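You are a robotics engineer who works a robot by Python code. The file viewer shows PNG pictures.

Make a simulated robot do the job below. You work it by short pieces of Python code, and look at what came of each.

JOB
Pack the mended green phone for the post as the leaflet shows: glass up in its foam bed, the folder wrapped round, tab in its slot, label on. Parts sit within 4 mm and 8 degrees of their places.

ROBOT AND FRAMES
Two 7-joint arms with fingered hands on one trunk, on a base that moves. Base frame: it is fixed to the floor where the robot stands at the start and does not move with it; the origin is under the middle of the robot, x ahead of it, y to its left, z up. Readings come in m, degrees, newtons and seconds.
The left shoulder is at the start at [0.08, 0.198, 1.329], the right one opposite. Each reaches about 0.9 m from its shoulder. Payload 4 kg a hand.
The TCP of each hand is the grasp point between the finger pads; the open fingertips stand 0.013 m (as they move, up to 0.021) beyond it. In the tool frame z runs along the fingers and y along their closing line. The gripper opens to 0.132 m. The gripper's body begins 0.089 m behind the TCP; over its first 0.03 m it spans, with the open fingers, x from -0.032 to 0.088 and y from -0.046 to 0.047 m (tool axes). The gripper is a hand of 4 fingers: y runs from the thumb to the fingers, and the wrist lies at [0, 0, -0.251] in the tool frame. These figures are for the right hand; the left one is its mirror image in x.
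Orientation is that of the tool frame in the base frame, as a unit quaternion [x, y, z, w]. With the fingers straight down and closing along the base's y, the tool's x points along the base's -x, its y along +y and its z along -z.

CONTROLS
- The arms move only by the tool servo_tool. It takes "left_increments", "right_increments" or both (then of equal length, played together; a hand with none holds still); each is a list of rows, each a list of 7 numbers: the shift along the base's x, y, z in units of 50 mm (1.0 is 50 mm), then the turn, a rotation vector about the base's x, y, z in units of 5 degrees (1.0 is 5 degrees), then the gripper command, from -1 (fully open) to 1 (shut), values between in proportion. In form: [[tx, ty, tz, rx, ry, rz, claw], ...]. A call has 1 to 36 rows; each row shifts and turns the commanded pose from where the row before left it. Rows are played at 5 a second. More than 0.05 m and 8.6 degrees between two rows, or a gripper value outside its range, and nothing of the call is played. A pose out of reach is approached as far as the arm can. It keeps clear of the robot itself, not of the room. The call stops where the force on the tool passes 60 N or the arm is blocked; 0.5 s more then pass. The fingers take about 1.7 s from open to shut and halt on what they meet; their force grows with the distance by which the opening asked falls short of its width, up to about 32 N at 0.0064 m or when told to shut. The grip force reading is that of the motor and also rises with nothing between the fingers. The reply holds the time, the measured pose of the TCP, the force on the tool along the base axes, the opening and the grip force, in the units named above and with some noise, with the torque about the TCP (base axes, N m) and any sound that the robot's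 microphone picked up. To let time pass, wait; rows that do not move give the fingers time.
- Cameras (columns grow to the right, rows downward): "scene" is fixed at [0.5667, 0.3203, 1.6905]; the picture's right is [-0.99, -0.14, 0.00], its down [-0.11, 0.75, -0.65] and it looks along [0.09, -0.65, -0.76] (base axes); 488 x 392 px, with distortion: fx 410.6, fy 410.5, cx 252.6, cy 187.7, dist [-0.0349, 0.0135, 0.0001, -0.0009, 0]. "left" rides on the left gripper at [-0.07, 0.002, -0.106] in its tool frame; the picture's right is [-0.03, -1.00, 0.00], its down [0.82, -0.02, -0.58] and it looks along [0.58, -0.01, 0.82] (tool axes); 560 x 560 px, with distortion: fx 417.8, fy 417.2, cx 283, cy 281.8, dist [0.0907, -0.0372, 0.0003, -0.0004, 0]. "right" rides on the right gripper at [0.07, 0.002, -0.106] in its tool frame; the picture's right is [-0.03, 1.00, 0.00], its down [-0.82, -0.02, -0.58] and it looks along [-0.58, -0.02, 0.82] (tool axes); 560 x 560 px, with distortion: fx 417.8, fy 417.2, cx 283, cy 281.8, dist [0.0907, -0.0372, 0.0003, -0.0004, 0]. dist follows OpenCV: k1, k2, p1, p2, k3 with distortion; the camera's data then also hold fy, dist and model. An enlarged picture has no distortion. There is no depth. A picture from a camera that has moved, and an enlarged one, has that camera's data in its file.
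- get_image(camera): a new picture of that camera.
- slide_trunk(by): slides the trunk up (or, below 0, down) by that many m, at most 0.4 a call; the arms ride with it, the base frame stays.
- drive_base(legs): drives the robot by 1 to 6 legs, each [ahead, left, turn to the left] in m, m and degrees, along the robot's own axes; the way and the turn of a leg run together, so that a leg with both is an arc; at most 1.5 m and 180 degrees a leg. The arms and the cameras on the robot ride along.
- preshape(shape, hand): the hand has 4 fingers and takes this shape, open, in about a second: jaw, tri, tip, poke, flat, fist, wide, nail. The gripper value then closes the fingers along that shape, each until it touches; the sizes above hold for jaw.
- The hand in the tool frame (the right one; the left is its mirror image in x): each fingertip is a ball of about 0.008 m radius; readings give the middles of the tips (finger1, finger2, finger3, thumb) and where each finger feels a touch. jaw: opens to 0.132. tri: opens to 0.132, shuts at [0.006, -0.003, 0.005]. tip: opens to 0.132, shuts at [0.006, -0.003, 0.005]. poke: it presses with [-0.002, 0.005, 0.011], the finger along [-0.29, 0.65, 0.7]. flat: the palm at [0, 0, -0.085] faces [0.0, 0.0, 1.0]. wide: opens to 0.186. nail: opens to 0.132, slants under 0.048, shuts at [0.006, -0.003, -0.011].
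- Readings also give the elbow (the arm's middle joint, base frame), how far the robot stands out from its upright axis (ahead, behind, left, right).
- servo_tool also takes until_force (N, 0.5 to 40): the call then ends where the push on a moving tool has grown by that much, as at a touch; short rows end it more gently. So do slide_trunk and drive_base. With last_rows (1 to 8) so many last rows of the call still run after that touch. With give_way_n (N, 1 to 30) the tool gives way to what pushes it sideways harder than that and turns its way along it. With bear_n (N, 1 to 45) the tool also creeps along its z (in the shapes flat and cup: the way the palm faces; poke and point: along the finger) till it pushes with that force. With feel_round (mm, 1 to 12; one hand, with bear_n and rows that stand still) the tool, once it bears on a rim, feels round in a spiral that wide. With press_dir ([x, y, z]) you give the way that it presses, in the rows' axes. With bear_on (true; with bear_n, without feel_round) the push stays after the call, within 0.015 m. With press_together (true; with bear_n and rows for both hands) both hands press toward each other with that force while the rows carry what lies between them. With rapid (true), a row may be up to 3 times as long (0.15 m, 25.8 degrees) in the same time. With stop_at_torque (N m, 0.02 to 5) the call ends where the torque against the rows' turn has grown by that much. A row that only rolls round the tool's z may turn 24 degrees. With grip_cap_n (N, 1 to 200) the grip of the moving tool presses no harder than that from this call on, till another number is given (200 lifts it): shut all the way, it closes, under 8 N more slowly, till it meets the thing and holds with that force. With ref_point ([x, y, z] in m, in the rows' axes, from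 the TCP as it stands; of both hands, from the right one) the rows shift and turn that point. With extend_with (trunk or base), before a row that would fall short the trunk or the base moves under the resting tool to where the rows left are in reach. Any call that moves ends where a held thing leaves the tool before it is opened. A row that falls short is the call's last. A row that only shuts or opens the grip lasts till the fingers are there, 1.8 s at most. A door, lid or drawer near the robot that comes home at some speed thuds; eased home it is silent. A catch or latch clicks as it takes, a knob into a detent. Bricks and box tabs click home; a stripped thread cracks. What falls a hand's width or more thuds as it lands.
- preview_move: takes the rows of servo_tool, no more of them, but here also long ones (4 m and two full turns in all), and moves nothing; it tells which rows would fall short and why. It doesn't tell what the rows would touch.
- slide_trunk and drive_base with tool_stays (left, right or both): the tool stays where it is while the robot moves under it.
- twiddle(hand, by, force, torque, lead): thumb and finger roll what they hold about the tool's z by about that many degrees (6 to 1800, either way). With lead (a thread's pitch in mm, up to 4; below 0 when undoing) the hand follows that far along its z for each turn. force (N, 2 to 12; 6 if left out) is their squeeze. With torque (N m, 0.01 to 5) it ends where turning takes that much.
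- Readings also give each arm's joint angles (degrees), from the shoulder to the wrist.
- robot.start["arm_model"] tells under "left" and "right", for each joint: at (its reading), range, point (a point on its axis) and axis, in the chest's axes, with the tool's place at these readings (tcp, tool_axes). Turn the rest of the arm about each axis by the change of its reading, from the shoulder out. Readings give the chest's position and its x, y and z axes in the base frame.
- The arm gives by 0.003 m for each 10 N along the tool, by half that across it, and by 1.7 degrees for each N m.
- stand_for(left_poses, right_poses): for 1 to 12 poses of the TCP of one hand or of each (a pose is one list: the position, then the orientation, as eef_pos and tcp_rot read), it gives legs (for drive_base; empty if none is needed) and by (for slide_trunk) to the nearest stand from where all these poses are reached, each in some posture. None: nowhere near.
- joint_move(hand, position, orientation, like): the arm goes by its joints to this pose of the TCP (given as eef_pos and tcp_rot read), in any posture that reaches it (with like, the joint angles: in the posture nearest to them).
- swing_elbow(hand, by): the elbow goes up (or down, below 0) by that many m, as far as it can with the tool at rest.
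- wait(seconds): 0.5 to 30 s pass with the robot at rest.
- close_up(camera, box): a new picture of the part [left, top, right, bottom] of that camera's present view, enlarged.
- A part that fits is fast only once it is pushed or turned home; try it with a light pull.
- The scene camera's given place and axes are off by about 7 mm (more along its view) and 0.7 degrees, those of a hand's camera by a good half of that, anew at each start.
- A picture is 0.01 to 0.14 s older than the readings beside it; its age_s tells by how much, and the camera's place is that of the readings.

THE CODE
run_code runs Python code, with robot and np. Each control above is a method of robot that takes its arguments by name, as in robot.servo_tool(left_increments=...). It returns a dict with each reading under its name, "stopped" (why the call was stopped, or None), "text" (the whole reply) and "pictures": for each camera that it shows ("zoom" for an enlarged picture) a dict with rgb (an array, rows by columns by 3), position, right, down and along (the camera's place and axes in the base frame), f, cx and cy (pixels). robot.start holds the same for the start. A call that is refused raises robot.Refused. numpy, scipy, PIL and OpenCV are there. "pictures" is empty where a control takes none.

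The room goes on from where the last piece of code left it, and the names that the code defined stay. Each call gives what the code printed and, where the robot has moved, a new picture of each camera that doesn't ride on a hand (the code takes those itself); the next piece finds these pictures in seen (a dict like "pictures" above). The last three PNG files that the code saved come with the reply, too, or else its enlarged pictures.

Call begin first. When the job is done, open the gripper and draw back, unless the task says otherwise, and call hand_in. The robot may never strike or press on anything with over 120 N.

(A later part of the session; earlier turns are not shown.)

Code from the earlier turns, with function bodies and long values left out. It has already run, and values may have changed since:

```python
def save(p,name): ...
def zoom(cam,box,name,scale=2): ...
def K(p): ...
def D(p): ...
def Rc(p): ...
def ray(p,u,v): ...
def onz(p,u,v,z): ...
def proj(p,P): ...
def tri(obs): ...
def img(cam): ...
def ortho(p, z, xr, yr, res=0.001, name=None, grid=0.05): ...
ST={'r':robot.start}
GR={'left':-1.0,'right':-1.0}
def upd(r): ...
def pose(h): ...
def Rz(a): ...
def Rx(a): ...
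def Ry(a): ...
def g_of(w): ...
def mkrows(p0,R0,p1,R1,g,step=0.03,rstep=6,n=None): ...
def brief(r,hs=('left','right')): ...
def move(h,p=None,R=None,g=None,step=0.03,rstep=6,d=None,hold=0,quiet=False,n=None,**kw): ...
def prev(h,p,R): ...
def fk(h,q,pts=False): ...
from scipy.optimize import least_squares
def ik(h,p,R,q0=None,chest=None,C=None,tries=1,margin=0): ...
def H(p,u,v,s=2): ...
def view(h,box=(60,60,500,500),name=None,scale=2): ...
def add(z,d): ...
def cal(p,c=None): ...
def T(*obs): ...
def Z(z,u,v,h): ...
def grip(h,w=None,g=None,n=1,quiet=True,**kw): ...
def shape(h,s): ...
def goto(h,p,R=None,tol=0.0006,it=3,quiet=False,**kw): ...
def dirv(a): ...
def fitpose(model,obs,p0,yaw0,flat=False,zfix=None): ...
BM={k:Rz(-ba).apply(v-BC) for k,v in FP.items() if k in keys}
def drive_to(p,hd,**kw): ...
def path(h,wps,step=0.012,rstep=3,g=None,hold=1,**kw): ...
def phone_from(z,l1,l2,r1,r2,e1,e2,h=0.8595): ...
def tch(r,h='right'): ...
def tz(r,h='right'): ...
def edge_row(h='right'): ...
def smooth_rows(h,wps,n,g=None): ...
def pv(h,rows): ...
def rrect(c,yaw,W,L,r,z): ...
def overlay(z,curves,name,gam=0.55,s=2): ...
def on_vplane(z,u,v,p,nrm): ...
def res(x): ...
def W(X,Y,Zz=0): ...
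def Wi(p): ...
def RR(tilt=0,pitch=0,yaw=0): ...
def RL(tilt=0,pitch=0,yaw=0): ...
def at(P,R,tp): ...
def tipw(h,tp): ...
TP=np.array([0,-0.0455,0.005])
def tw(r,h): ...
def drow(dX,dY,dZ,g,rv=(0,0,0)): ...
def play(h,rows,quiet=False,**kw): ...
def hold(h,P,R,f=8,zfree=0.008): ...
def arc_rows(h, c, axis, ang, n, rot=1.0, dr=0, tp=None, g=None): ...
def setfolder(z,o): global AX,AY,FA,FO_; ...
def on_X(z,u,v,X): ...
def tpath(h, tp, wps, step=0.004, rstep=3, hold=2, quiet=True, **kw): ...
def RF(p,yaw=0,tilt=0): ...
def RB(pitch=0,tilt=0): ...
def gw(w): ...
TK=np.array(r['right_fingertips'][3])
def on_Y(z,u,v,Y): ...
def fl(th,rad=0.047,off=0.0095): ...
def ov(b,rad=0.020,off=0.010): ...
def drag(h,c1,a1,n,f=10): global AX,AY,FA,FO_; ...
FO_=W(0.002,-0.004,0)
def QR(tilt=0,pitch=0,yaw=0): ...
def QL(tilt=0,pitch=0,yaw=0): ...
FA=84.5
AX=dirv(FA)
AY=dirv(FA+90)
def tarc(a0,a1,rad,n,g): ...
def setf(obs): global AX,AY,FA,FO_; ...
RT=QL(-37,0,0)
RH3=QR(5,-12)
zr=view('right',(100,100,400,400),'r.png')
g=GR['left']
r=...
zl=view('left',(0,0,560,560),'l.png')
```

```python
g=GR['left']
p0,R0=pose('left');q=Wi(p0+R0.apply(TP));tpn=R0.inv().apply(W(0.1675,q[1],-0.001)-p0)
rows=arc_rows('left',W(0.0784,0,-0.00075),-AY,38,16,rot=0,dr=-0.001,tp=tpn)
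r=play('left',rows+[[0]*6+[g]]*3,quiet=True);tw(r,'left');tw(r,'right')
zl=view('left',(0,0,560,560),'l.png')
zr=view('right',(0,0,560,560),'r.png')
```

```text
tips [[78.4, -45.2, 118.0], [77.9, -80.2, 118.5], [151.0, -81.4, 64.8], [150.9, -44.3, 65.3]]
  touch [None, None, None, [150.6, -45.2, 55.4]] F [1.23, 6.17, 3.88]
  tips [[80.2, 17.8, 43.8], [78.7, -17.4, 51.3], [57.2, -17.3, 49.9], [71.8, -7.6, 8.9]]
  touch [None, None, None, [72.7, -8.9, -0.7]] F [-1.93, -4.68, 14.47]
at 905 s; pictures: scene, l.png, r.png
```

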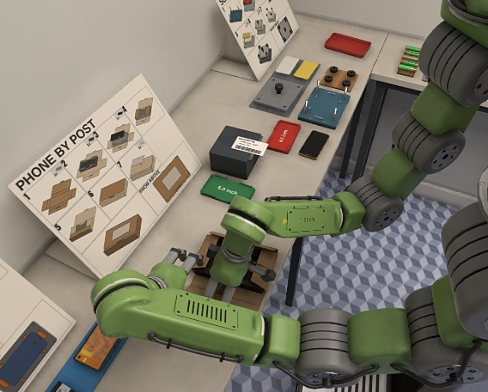

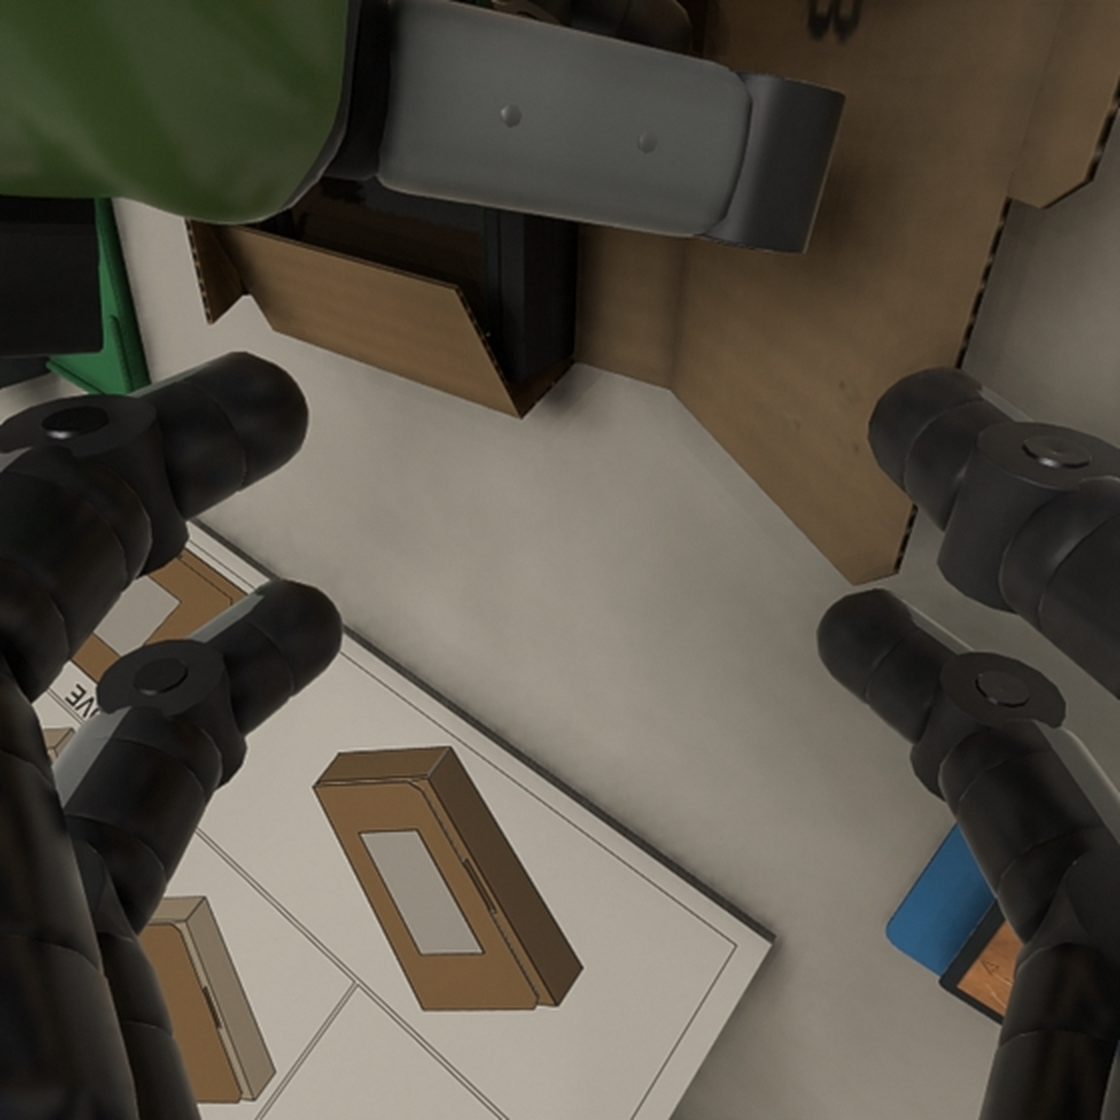

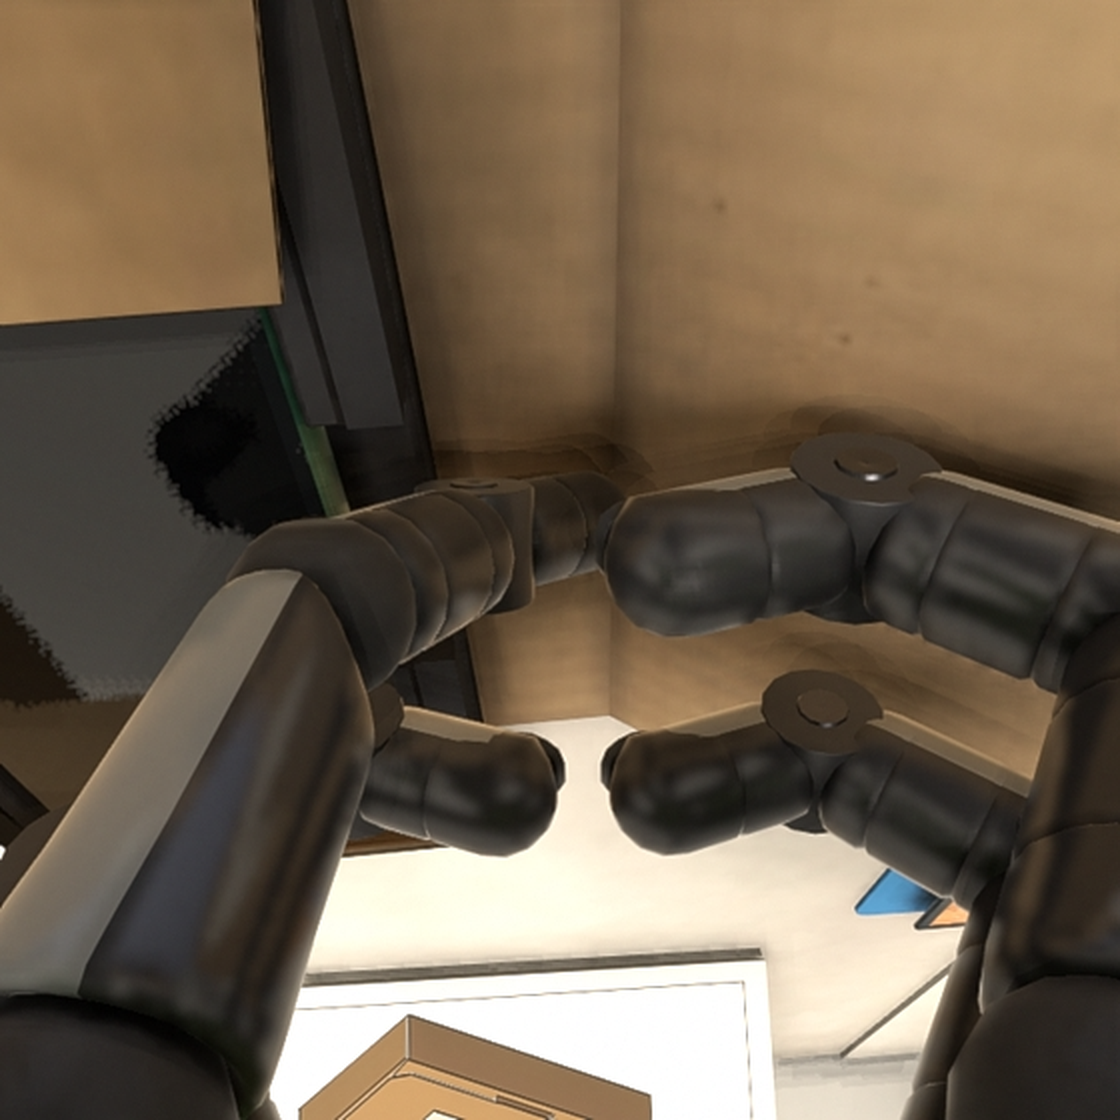

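```python
g=GR['left']
rows=arc_rows('left',W(0.0784,0,-0.00075),-AY,3,2,rot=0,dr=0.0003,tp=tpn)
r=play('left',rows+[[0]*6+[g]]*2,quiet=True);tw(r,'left');tw(r,'right')
rows=arc_rows('left',W(0.0784,0,-0.00075),-AY,-14,7,rot=0,dr=0.006,tp=tpn)
r=play('left',rows+[[0]*6+[g]]*1,quiet=True);tw(r,'left')
r=tpath('left',TP,[((0.205,-0.062,0.07),RT),((0.235,-0.03,0.05),RT)],step=0.01)
zl=view('left',(0,0,560,560),'l.png')
```

```text
tips [[74.4, -43.9, 121.6], [74.0, -78.9, 122.1], [147.4, -79.9, 68.7], [147.2, -42.8, 67.1]]
  touch [None, None, None, [147.9, -42.9, 58.3]] F [-0.18, 6.31, 4.65]
  tips [[79.0, 18.7, 43.7], [77.5, -16.4, 51.2], [56.0, -16.4, 49.8], [70.6, -6.7, 9.6]]
  touch [None, None, None, [71.3, -7.9, -0.3]] F [-1.31, -4.32, 13.88]
  tips [[90.5, -43.6, 105.5], [90.2, -78.6, 106.0], [162.6, -79.5, 51.4], [162.0, -42.9, 51.3]]
  touch [None, None, None, None] F [0.3, 0.0, 0.4]
  tips [[162.4, -14.4, 103.9], [162.0, -49.4, 104.4], [234.5, -50.3, 49.8], [233.9, -13.7, 49.7]]
  touch [None, None, None, None] F [0.04, 0.28, 0.11]
at 911 s; pictures: scene, l.png
```

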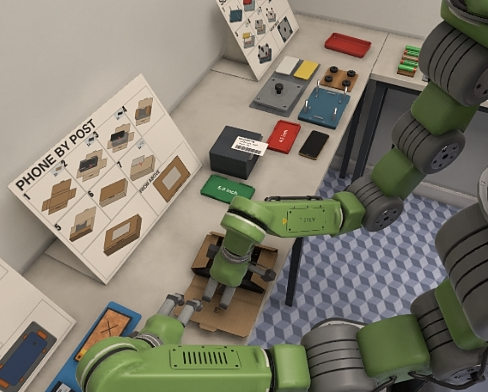

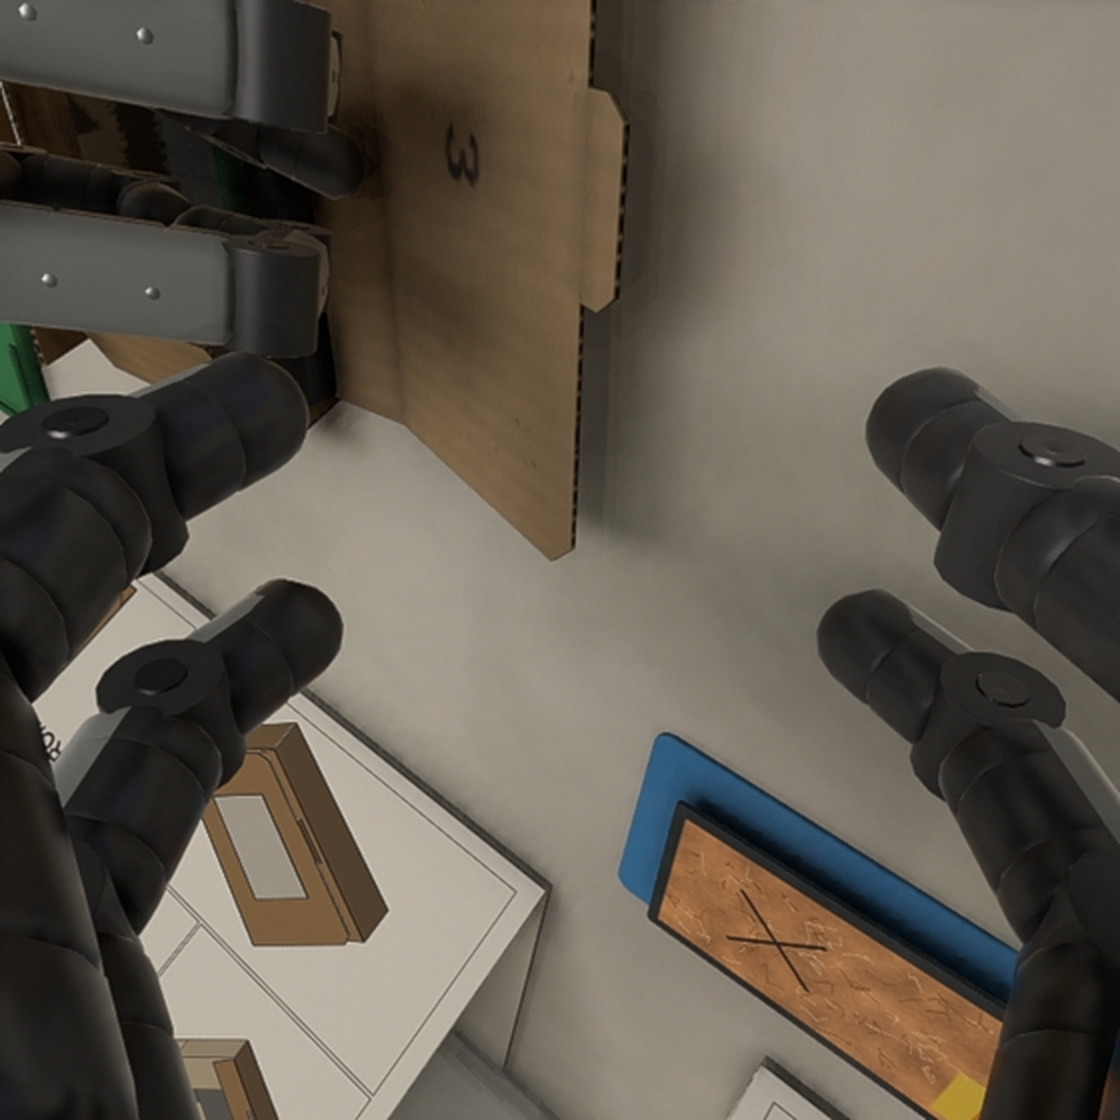

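```python
def chain(a,b,c,side=0.0):
    # mid-plane hinge chain in folder XZ; returns function (panel,s,Y,off)->(X,Y,Z); off>0 = inner face
    h0=np.array([0.0484,-0.00075]);d=lambda t:np.array([np.cos(np.radians(t)),np.sin(np.radians(t))])
    h1=h0+0.030*d(a);h2=h1+0.0912*d(a+b)
    def f(pn,s,Y,off=0.0):
        h,t=[(h0,a),(h1,a+b),(h2,a+b+c)][pn];q=h+s*d(t)+off*d(t+90);return np.array([q[0],Y,q[1]])
    return f
LP={'b_r':(0,0,-0.083),'b_l':(0,0,0.083),'c_r':(1,0,-0.083),'c_l':(1,0,0.083),'lid_r1':(1,0.083,-0.0827),'lid_r2':(1,0.0912,-0.075),'lid_l1':(1,0.083,0.0827),'lid_l2':(1,0.0912,0.075),'tab_r0':(1,0.0912,-0.018),'tab_l0':(1,0.0912,0.018),'tab_r2':(2,0.011,-0.014),'tab_l2':(2,0.011,0.014),'tab_r1':(2,0.007,-0.018),'tab_l1':(2,0.007,0.018)}
def fitlid(obs,abc,free=(1,1,1),fpose=True,off=0.00075,setit=True):
    global FO_,FA,AX,AY
    x0=np.r_[FO_[:2],FA,abc];wt=np.r_[[1e-3 if fpose else 1e5]*2,1e-3 if fpose else 1e3,[1e-3 if k else 1e3 for k in free]]
    def f(x):
        ch=chain(*x[3:]);o=[]
        for z,k,u,v in obs:
            P=ch(*LP[k],off) if k in LP else BM[k]
            c,uu,vv=H(cal(z),u,v);o+=list(proj(c,np.r_[x[:2],0.8515]+Rz(x[2]).apply(P))[0]-[uu,vv])
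        return np.r_[o,wt*(x-x0)]
    s=least_squares(f,x0,x_scale=[.001,.001,1,1,1,1]);x=s.x
    print('pose',x[:3],'angles',x[3:],'rms px %.2f'%np.std(s.fun[:-6]))
    if setit: FO_=np.r_[x[:2],0.8515];FA=x[2];AX=dirv(FA);AY=dirv(FA+90)
    return x[3:]
abc=fitlid([(zl,'b_r',338,399),(zl,'c_r',405,425),(zl,'lid_r1',555,560),(zl,'lid_r2',572,547),(zl,'tab_r0',581,305),(zl,'tab_r2',615,297),(zl,'tab_l2',624,124),(zl,'tab_l0',589,87)],[0,20,0],free=(0,1,1))
ch=chain(*abc);print(ch(2,0,0),ch(2,0.011,0))
```

```text
pose [ 0.6786 -0.1601 80.1368] angles [ 0.     19.5818  2.9943] rms px 0.76
[0.1643 0.     0.0298] [0.1745 0.     0.034 ]
at 911 s; pictures: none, as the robot has not moved
```

```python
RH=QR(22,-22);RT=QL(-37)
r=tpath('right',TK,[((0.073,-0.006,0.03),RH3),((0.085,0.02,0.06),QR(10,-16)),((0.142,0.046,0.055),RH),((0.142,0.046,0.040),RH)],step=0.007)
r=tpath('left',TP,[((0.215,-0.018,0.016),RT),((0.1815,-0.018,0.0115),RT)],step=0.005,until_force=2.5)
r=tpath('left',TP,[((0.1815,-0.018,0.0105),RT)],step=0.005)
zl=view('left',(200,60,560,420),'l.png')
zS=zoom('scene',(150,220,310,380),'s.png')
```

```text
tips [[140.5, 78.1, 67.0], [135.3, 44.6, 79.0], [115.1, 44.4, 71.5], [140.7, 47.1, 36.5]]
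  touch [None, None, None, None] F [-0.13, 0.1, 0.14]
  tips [[108.3, -1.2, 66.5], [108.2, -36.2, 66.9], [180.7, -36.6, 12.4], [179.9, 0.0, 12.4]]
  touch [None, None, None, None] F [0.22, -0.17, -0.1]
  tips [[109.7, -0.4, 66.0], [109.3, -35.4, 66.6], [181.9, -36.9, 12.3], [181.4, -0.3, 12.0]]
  touch [None, None, None, None] F [-0.22, 0.18, -0.12]
at 921 s; pictures: scene, l.png, s.png
```

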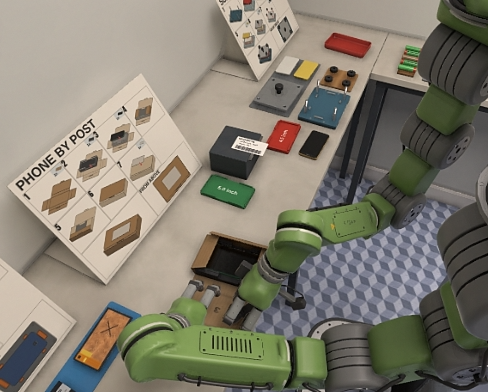

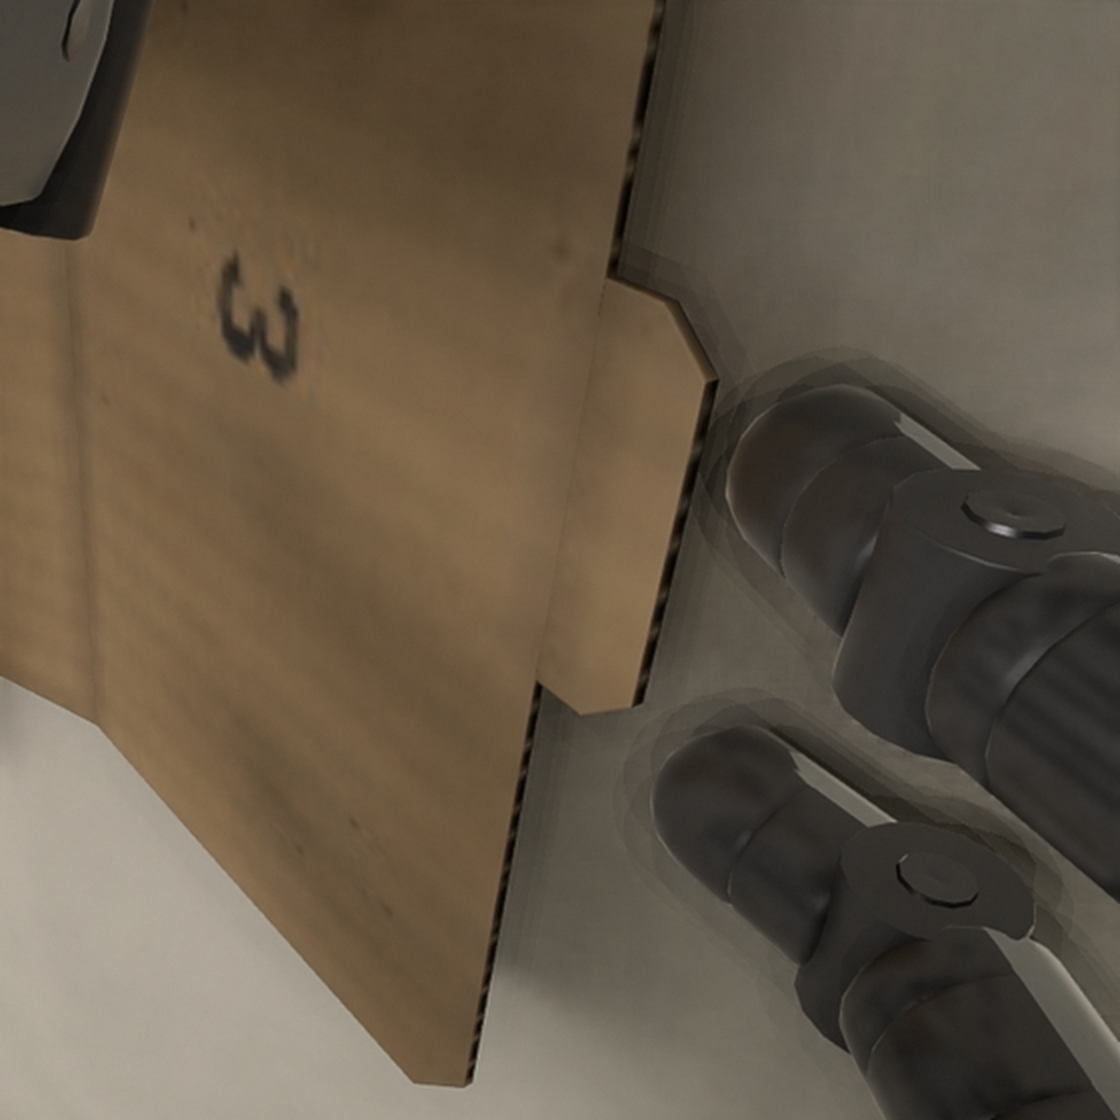

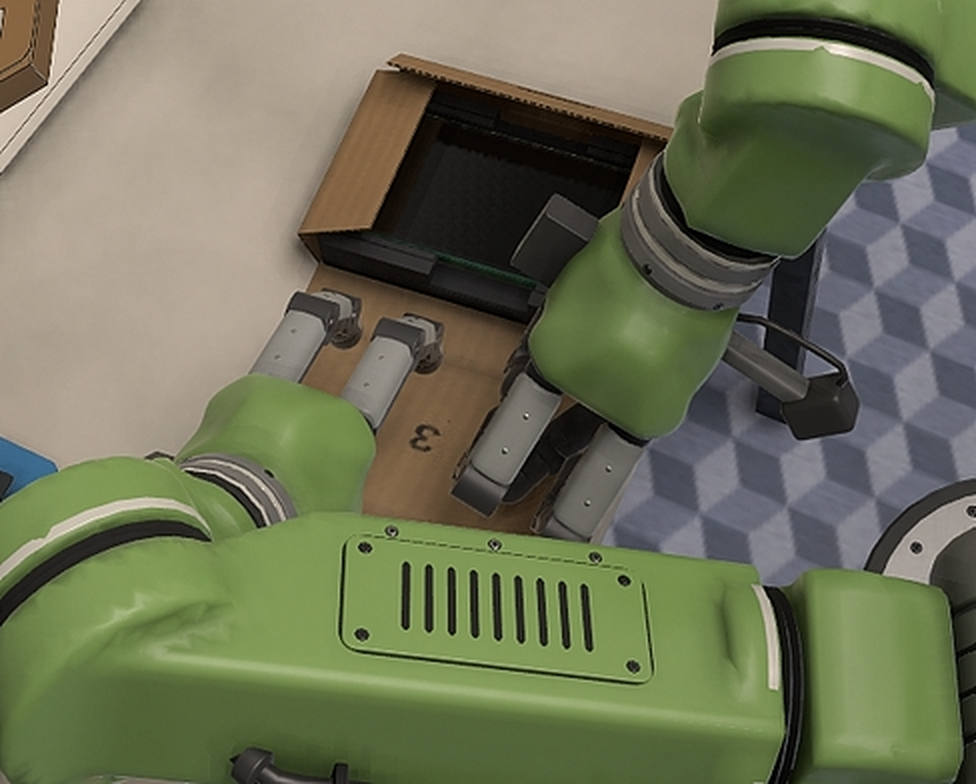

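```python
r=tpath('left',TP,[((0.1802,-0.018,0.0108),RT)],step=0.005)
r=tpath('right',TK,[((0.1445,0.046,0.026),RH),((0.146,0.046,0.019),RH)],step=0.0015,until_force=6);tw(r,'left')
zl=view('left',(280,120,520,360),'l.png')
r=tpath('right',TK,[((0.1468,0.046,0.0145),RH)],step=0.001,until_force=6);tw(r,'left')
zl2=view('left',(280,120,520,360),'l2.png')
```

```text
tips [[108.1, -0.8, 65.1], [107.7, -35.8, 65.4], [180.4, -36.6, 11.3], [180.0, -0.0, 11.4]]
  touch [None, None, None, None] F [-0.18, -0.12, 0.05]
  tips [[146.7, 76.4, 50.3], [141.1, 43.0, 62.4], [120.9, 43.0, 54.8], [148.3, 46.5, 20.0]]
  touch [None, None, None, [151.5, 43.4, 11.7]] F [0.49, -0.74, 2.44]
  tips [[108.2, -0.7, 64.9], [107.7, -35.7, 65.2], [180.3, -36.7, 10.9], [181.4, -0.3, 10.6]]
  touch [None, None, None, [181.4, -0.7, 18.5]] F [-0.08, 0.54, -1.68]
  tips [[146.6, 75.8, 47.2], [140.9, 42.4, 59.4], [120.8, 42.4, 51.8], [146.4, 45.3, 16.9]]
  touch [None, None, None, [151.4, 42.5, 8.1]] F [1.25, -0.29, 4.28]
  tips [[108.1, -0.8, 63.8], [107.6, -35.8, 64.1], [180.3, -36.8, 9.8], [181.2, -1.3, 9.7]]
  touch [None, None, None, [174.5, -1.0, 13.3]] F [-0.24, 1.08, -2.36]
at 928 s; pictures: scene, l.png, l2.png
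```

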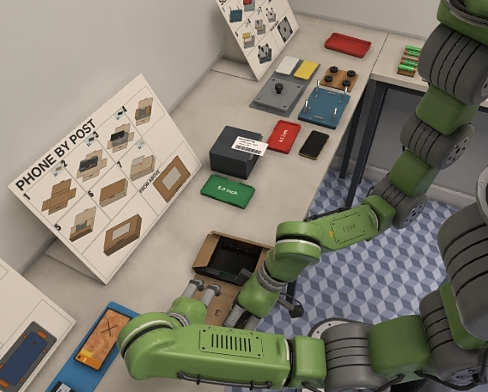

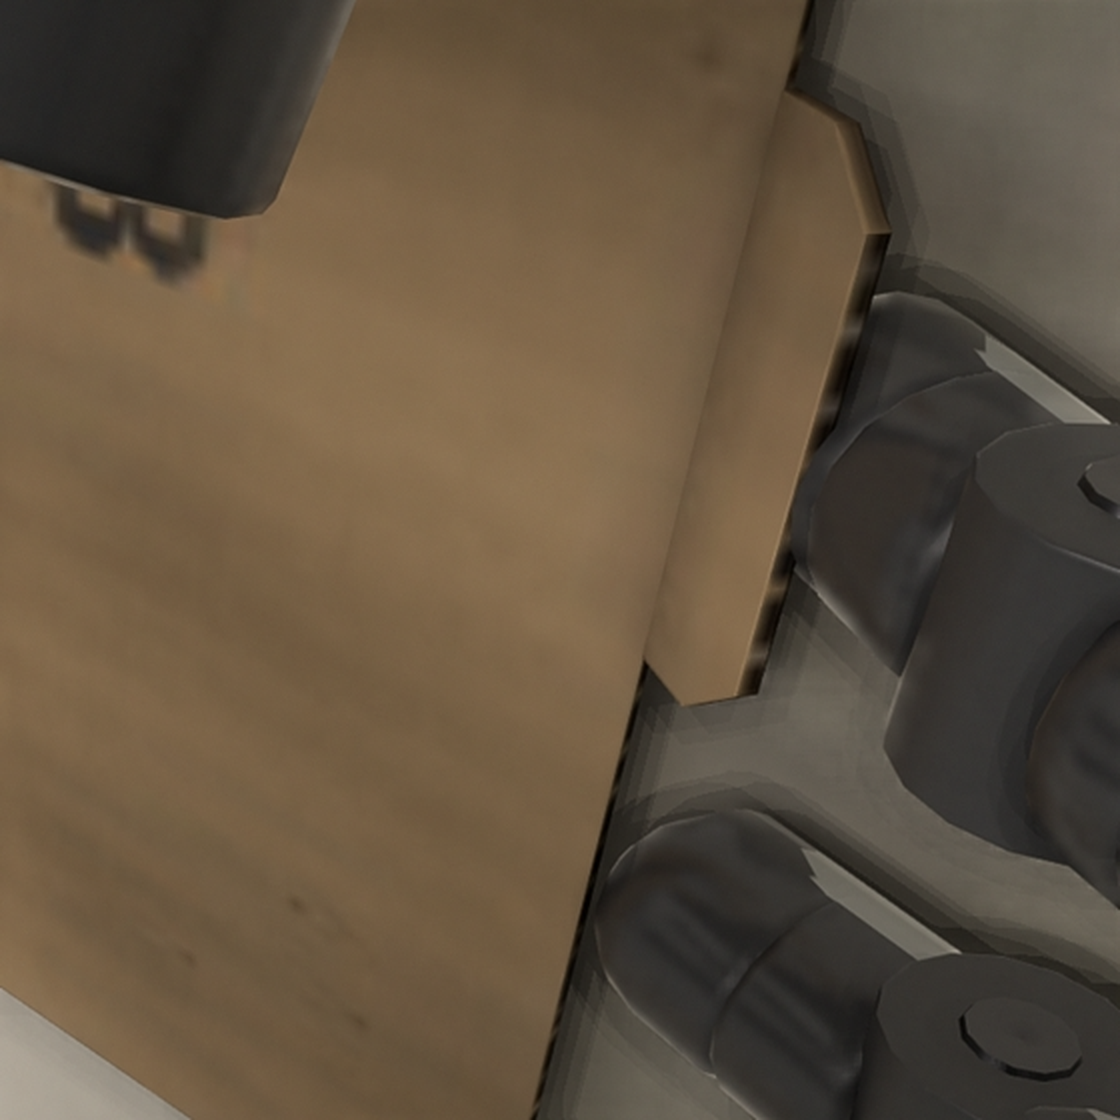

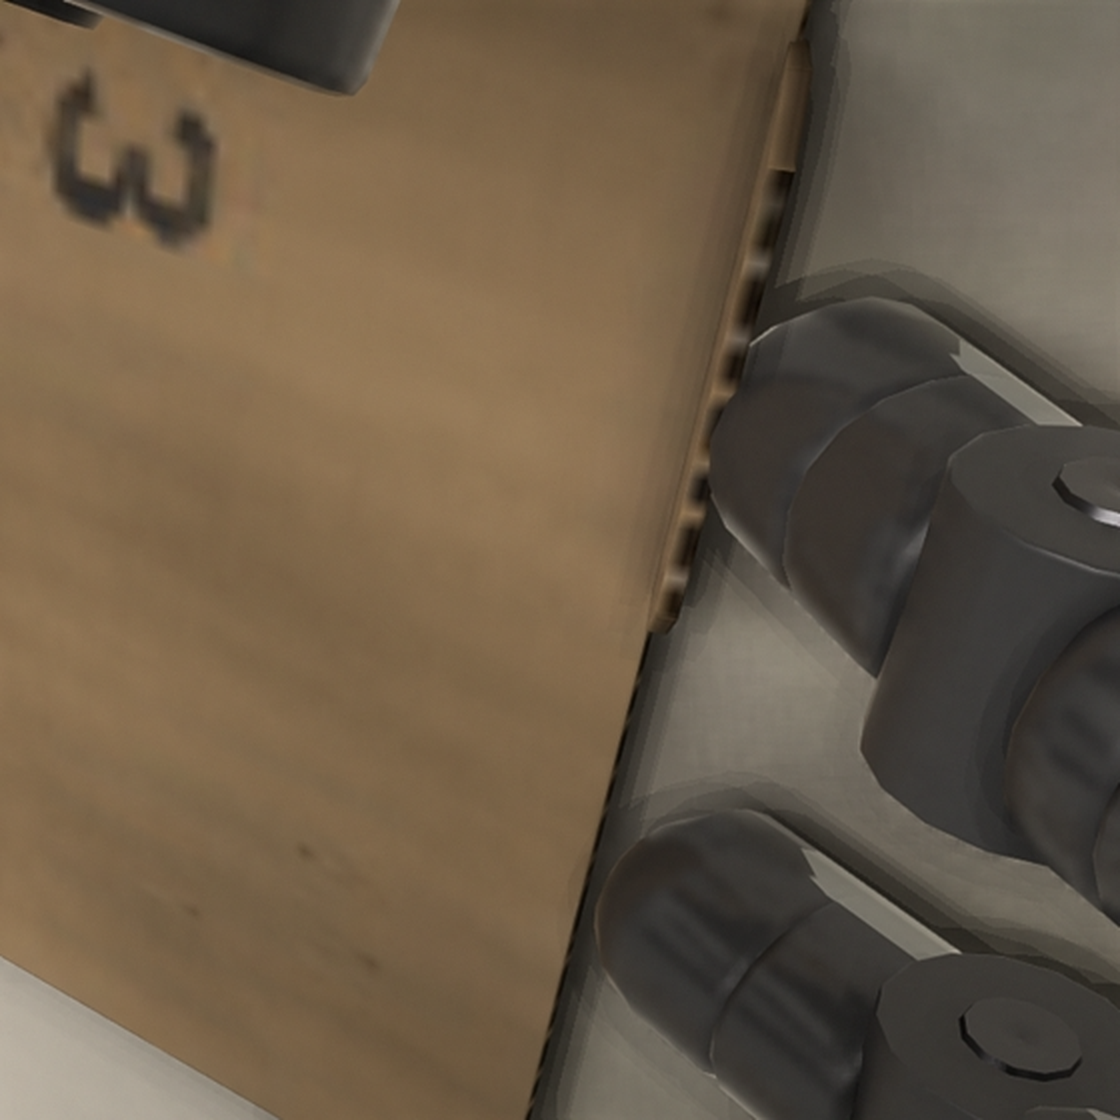

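```python
r=tpath('right',TK,[((0.147,0.046,0.006),RH)],step=0.001,until_force=7);tw(r,'left')
r=play('right',[[0]*6+[GR['right']]]*8,bear_n=12,bear_on=True,press_dir=[0,0,-1],quiet=True);tw(r,'right');tw(r,'left')
zl=view('left',(200,100,560,460),'l.png')
```

```text
tips [[147.7, 76.8, 37.9], [142.0, 43.4, 50.1], [121.8, 43.5, 42.5], [149.3, 46.6, 9.1]]
  touch [None, None, None, [153.4, 43.6, -0.6]] F [-0.55, -1.94, 5.88]
  tips [[107.9, -0.1, 64.6], [107.4, -35.1, 64.9], [180.1, -36.2, 10.8], [179.8, -0.2, 11.1]]
  touch [None, None, None, [172.8, 0.8, 10.0]] F [0.04, 0.64, -0.18]
  tips [[148.6, 75.5, 39.7], [142.8, 42.1, 52.0], [122.8, 42.2, 44.2], [150.5, 45.2, 11.1]]
  touch [None, None, None, [154.4, 41.5, 2.1]] F [-1.11, -2.42, 11.47]
  tips [[107.5, -0.1, 64.7], [107.1, -35.1, 65.1], [180.1, -36.0, 11.3], [180.7, 0.6, 10.5]]
  touch [None, None, None, [173.3, 0.2, 9.7]] F [0.13, 0.86, 0.25]
at 934 s; pictures: scene, l.png
```

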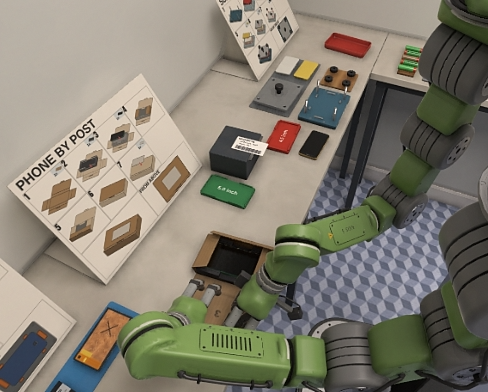

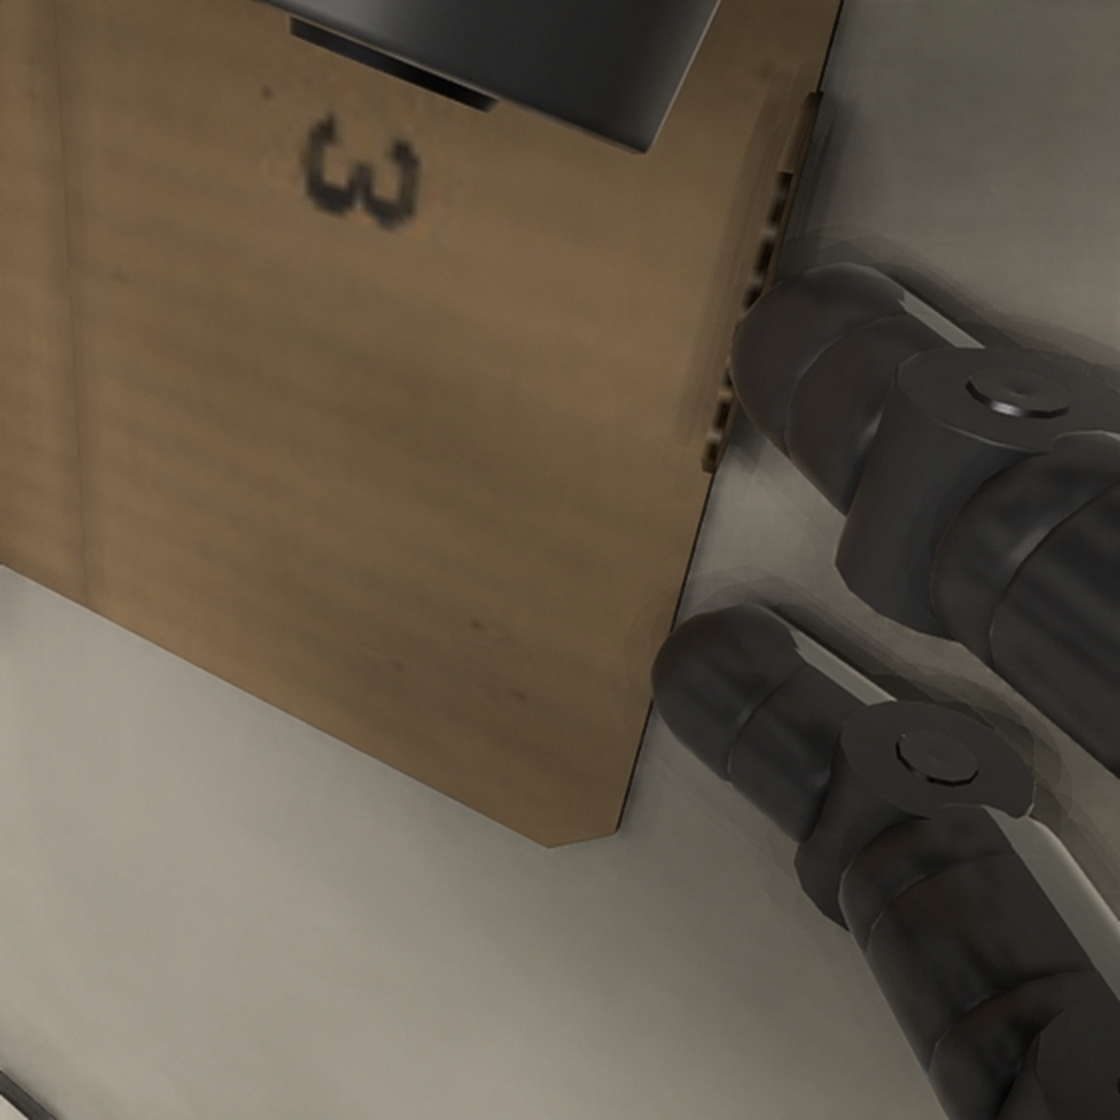

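```python
abc=fitlid([(zl,'lid_r1',549,848),(zl,'lid_r2',616,832),(zl,'c_r',95,612),(zl,'tab_r2',708,458),(zl,'tab_l2',779,173),(zl,'tab_l0',819,93)],[0,0,77],free=(0,0,1))
tw(ST['r'],'left')
r=tpath('left',TP,[((0.1752,-0.018,0.0108),RT)],step=0.001,hold=3)
zl=view('left',(200,100,560,460),'l.png')
r=tpath('left',TP,[((0.186,-0.018,0.0115),RT)],step=0.002,hold=2)
zl2=view('left',(200,100,560,460),'l2.png')
```

```text
pose [ 0.6765 -0.16   79.859 ] angles [-0.     -0.     79.6666] rms px 1.08
  tips [[107.9, -1.8, 64.7], [107.6, -36.8, 65.0], [180.5, -37.5, 11.1], [180.2, -0.8, 11.9]]
  touch [None, None, None, [172.7, -1.7, 10.6]] F [0.7, 0.82, 0.34]
  tips [[104.7, -0.1, 64.9], [104.6, -35.1, 65.3], [177.1, -35.3, 10.7], [177.7, 1.6, 9.7]]
  touch [None, None, None, [170.2, 1.1, 9.2]] F [0.87, 0.29, 0.05]
  tips [[112.6, -1.5, 65.6], [112.6, -36.5, 66.2], [185.1, -37.0, 11.7], [185.7, -0.1, 10.4]]
  touch [None, None, None, None] F [0.4, 0.25, 0.34]
at 938 s; pictures: scene, l.png, l2.png
```

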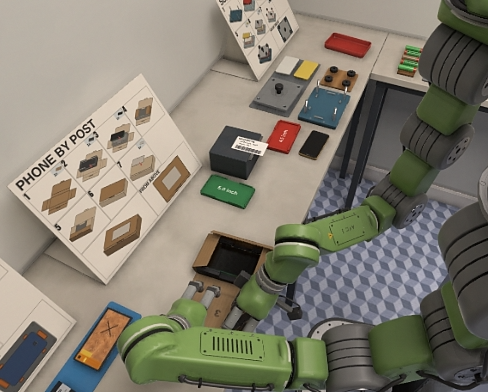

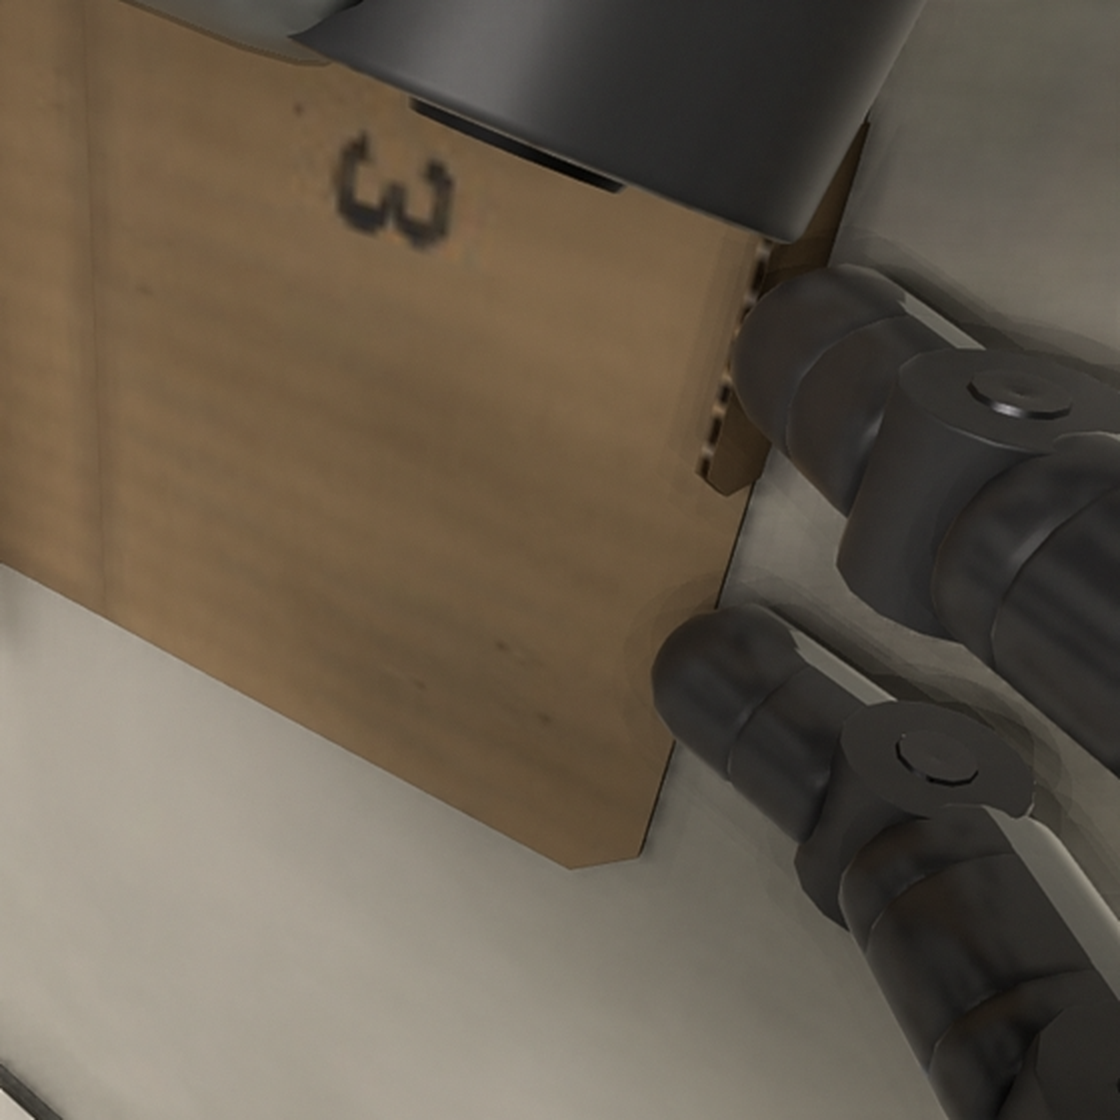

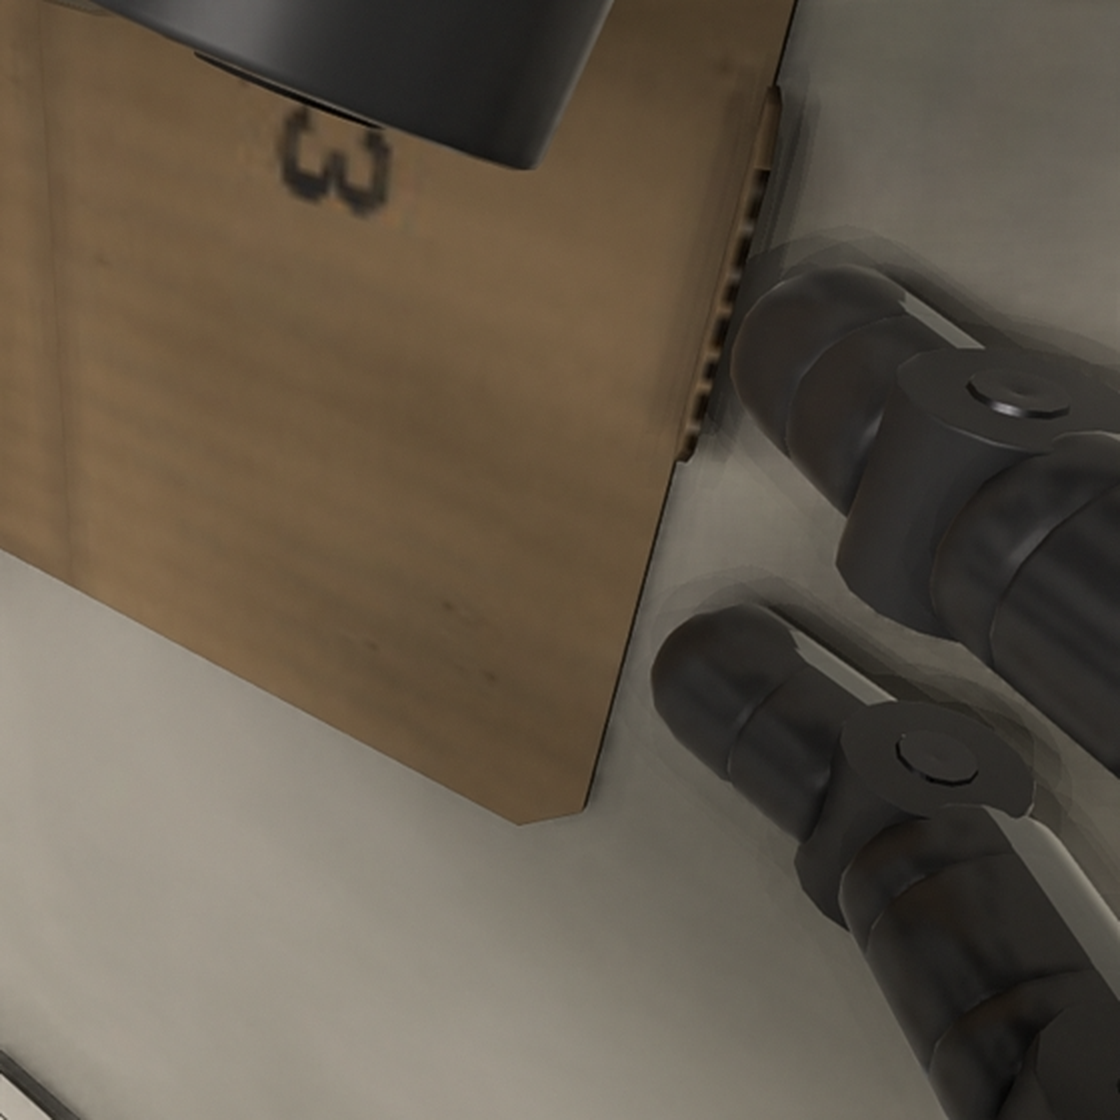

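```python
a1=fitlid([(zl,'lid_r1',570,869),(zl,'lid_r2',639,855),(zl,'c_r',105,616),(zl,'tab_r2',697,471),(zl,'tab_r1',718,493),(zl,'tab_r0',755,480)],[0,0,90],free=(0,0,1),setit=False)
a2=fitlid([(zl2,'lid_r1',520,824),(zl2,'lid_r2',583,810),(zl2,'c_r',72,586),(zl2,'tab_r2',682,451),(zl2,'tab_l2',756,169),(zl2,'tab_l0',772,85)],[0,0,70],free=(0,0,1))
c=Wi(cal(zl2)['position']);print(c,np.degrees(np.arctan2(c[2],c[0]-0.1696)))
tw(ST['r'],'left');tw(ST['r'],'right')
```

```text
pose [ 0.6756 -0.1606 79.2085] angles [ -0.      -0.     104.0998] rms px 1.14
pose [ 0.6781 -0.1612 79.5705] angles [ 0.      0.     69.1437] rms px 1.32
[0.2052 0.0514 0.1258] 74.21239976236686
  tips [[113.4, 0.7, 65.5], [113.6, -34.3, 66.1], [186.1, -34.4, 11.6], [186.5, 2.5, 10.3]]
  touch [None, None, None, None] F [0.15, -0.35, 0.29]
  tips [[149.1, 76.0, 39.9], [143.7, 42.6, 52.3], [123.7, 42.4, 44.5], [150.8, 45.4, 9.5]]
  touch [None, None, None, [155.2, 43.0, -0.2]] F [-0.35, -0.61, 12.61]
at 938 s; pictures: none, as the robot has not moved
```

```python
r=tpath('left',TP,[((0.1745,-0.018,0.0112),RT)],step=0.001,hold=3)
r=tpath('left',TP,[((0.1735,-0.018,0.0112),RT)],step=0.001,hold=3)
zl=view('left',(200,100,560,460),'l.png');tw(ST['r'],'left')
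r=tpath('left',TP,[((0.19,-0.018,0.0125),RT)],step=0.002,hold=2)
zl2=view('left',(200,100,560,460),'l2.png')
```

```text
tips [[101.1, -2.8, 66.6], [101.3, -37.8, 67.2], [173.9, -37.8, 12.8], [172.7, -1.3, 12.8]]
  touch [None, None, None, [166.0, -0.3, 8.7]] F [-0.24, 1.52, 0.1]
  tips [[100.4, 0.0, 65.2], [100.1, -35.0, 65.5], [172.7, -35.4, 11.1], [172.0, 1.1, 11.4]]
  touch [None, None, None, [166.8, 1.3, 7.3]] F [0.66, 0.96, 0.59]
  tips [[100.4, -0.0, 65.2], [100.3, -35.0, 65.5], [172.8, -35.1, 11.0], [172.0, 1.4, 11.4]]
  touch [None, None, None, [166.3, 1.2, 6.9]] F [-0.07, 0.89, 0.9]
  tips [[119.1, -0.3, 66.3], [119.1, -35.3, 66.7], [191.6, -35.6, 12.3], [189.9, 1.4, 11.7]]
  touch [None, None, None, None] F [-0.46, 0.21, -0.23]
at 947 s; pictures: scene, l.png, l2.png
```

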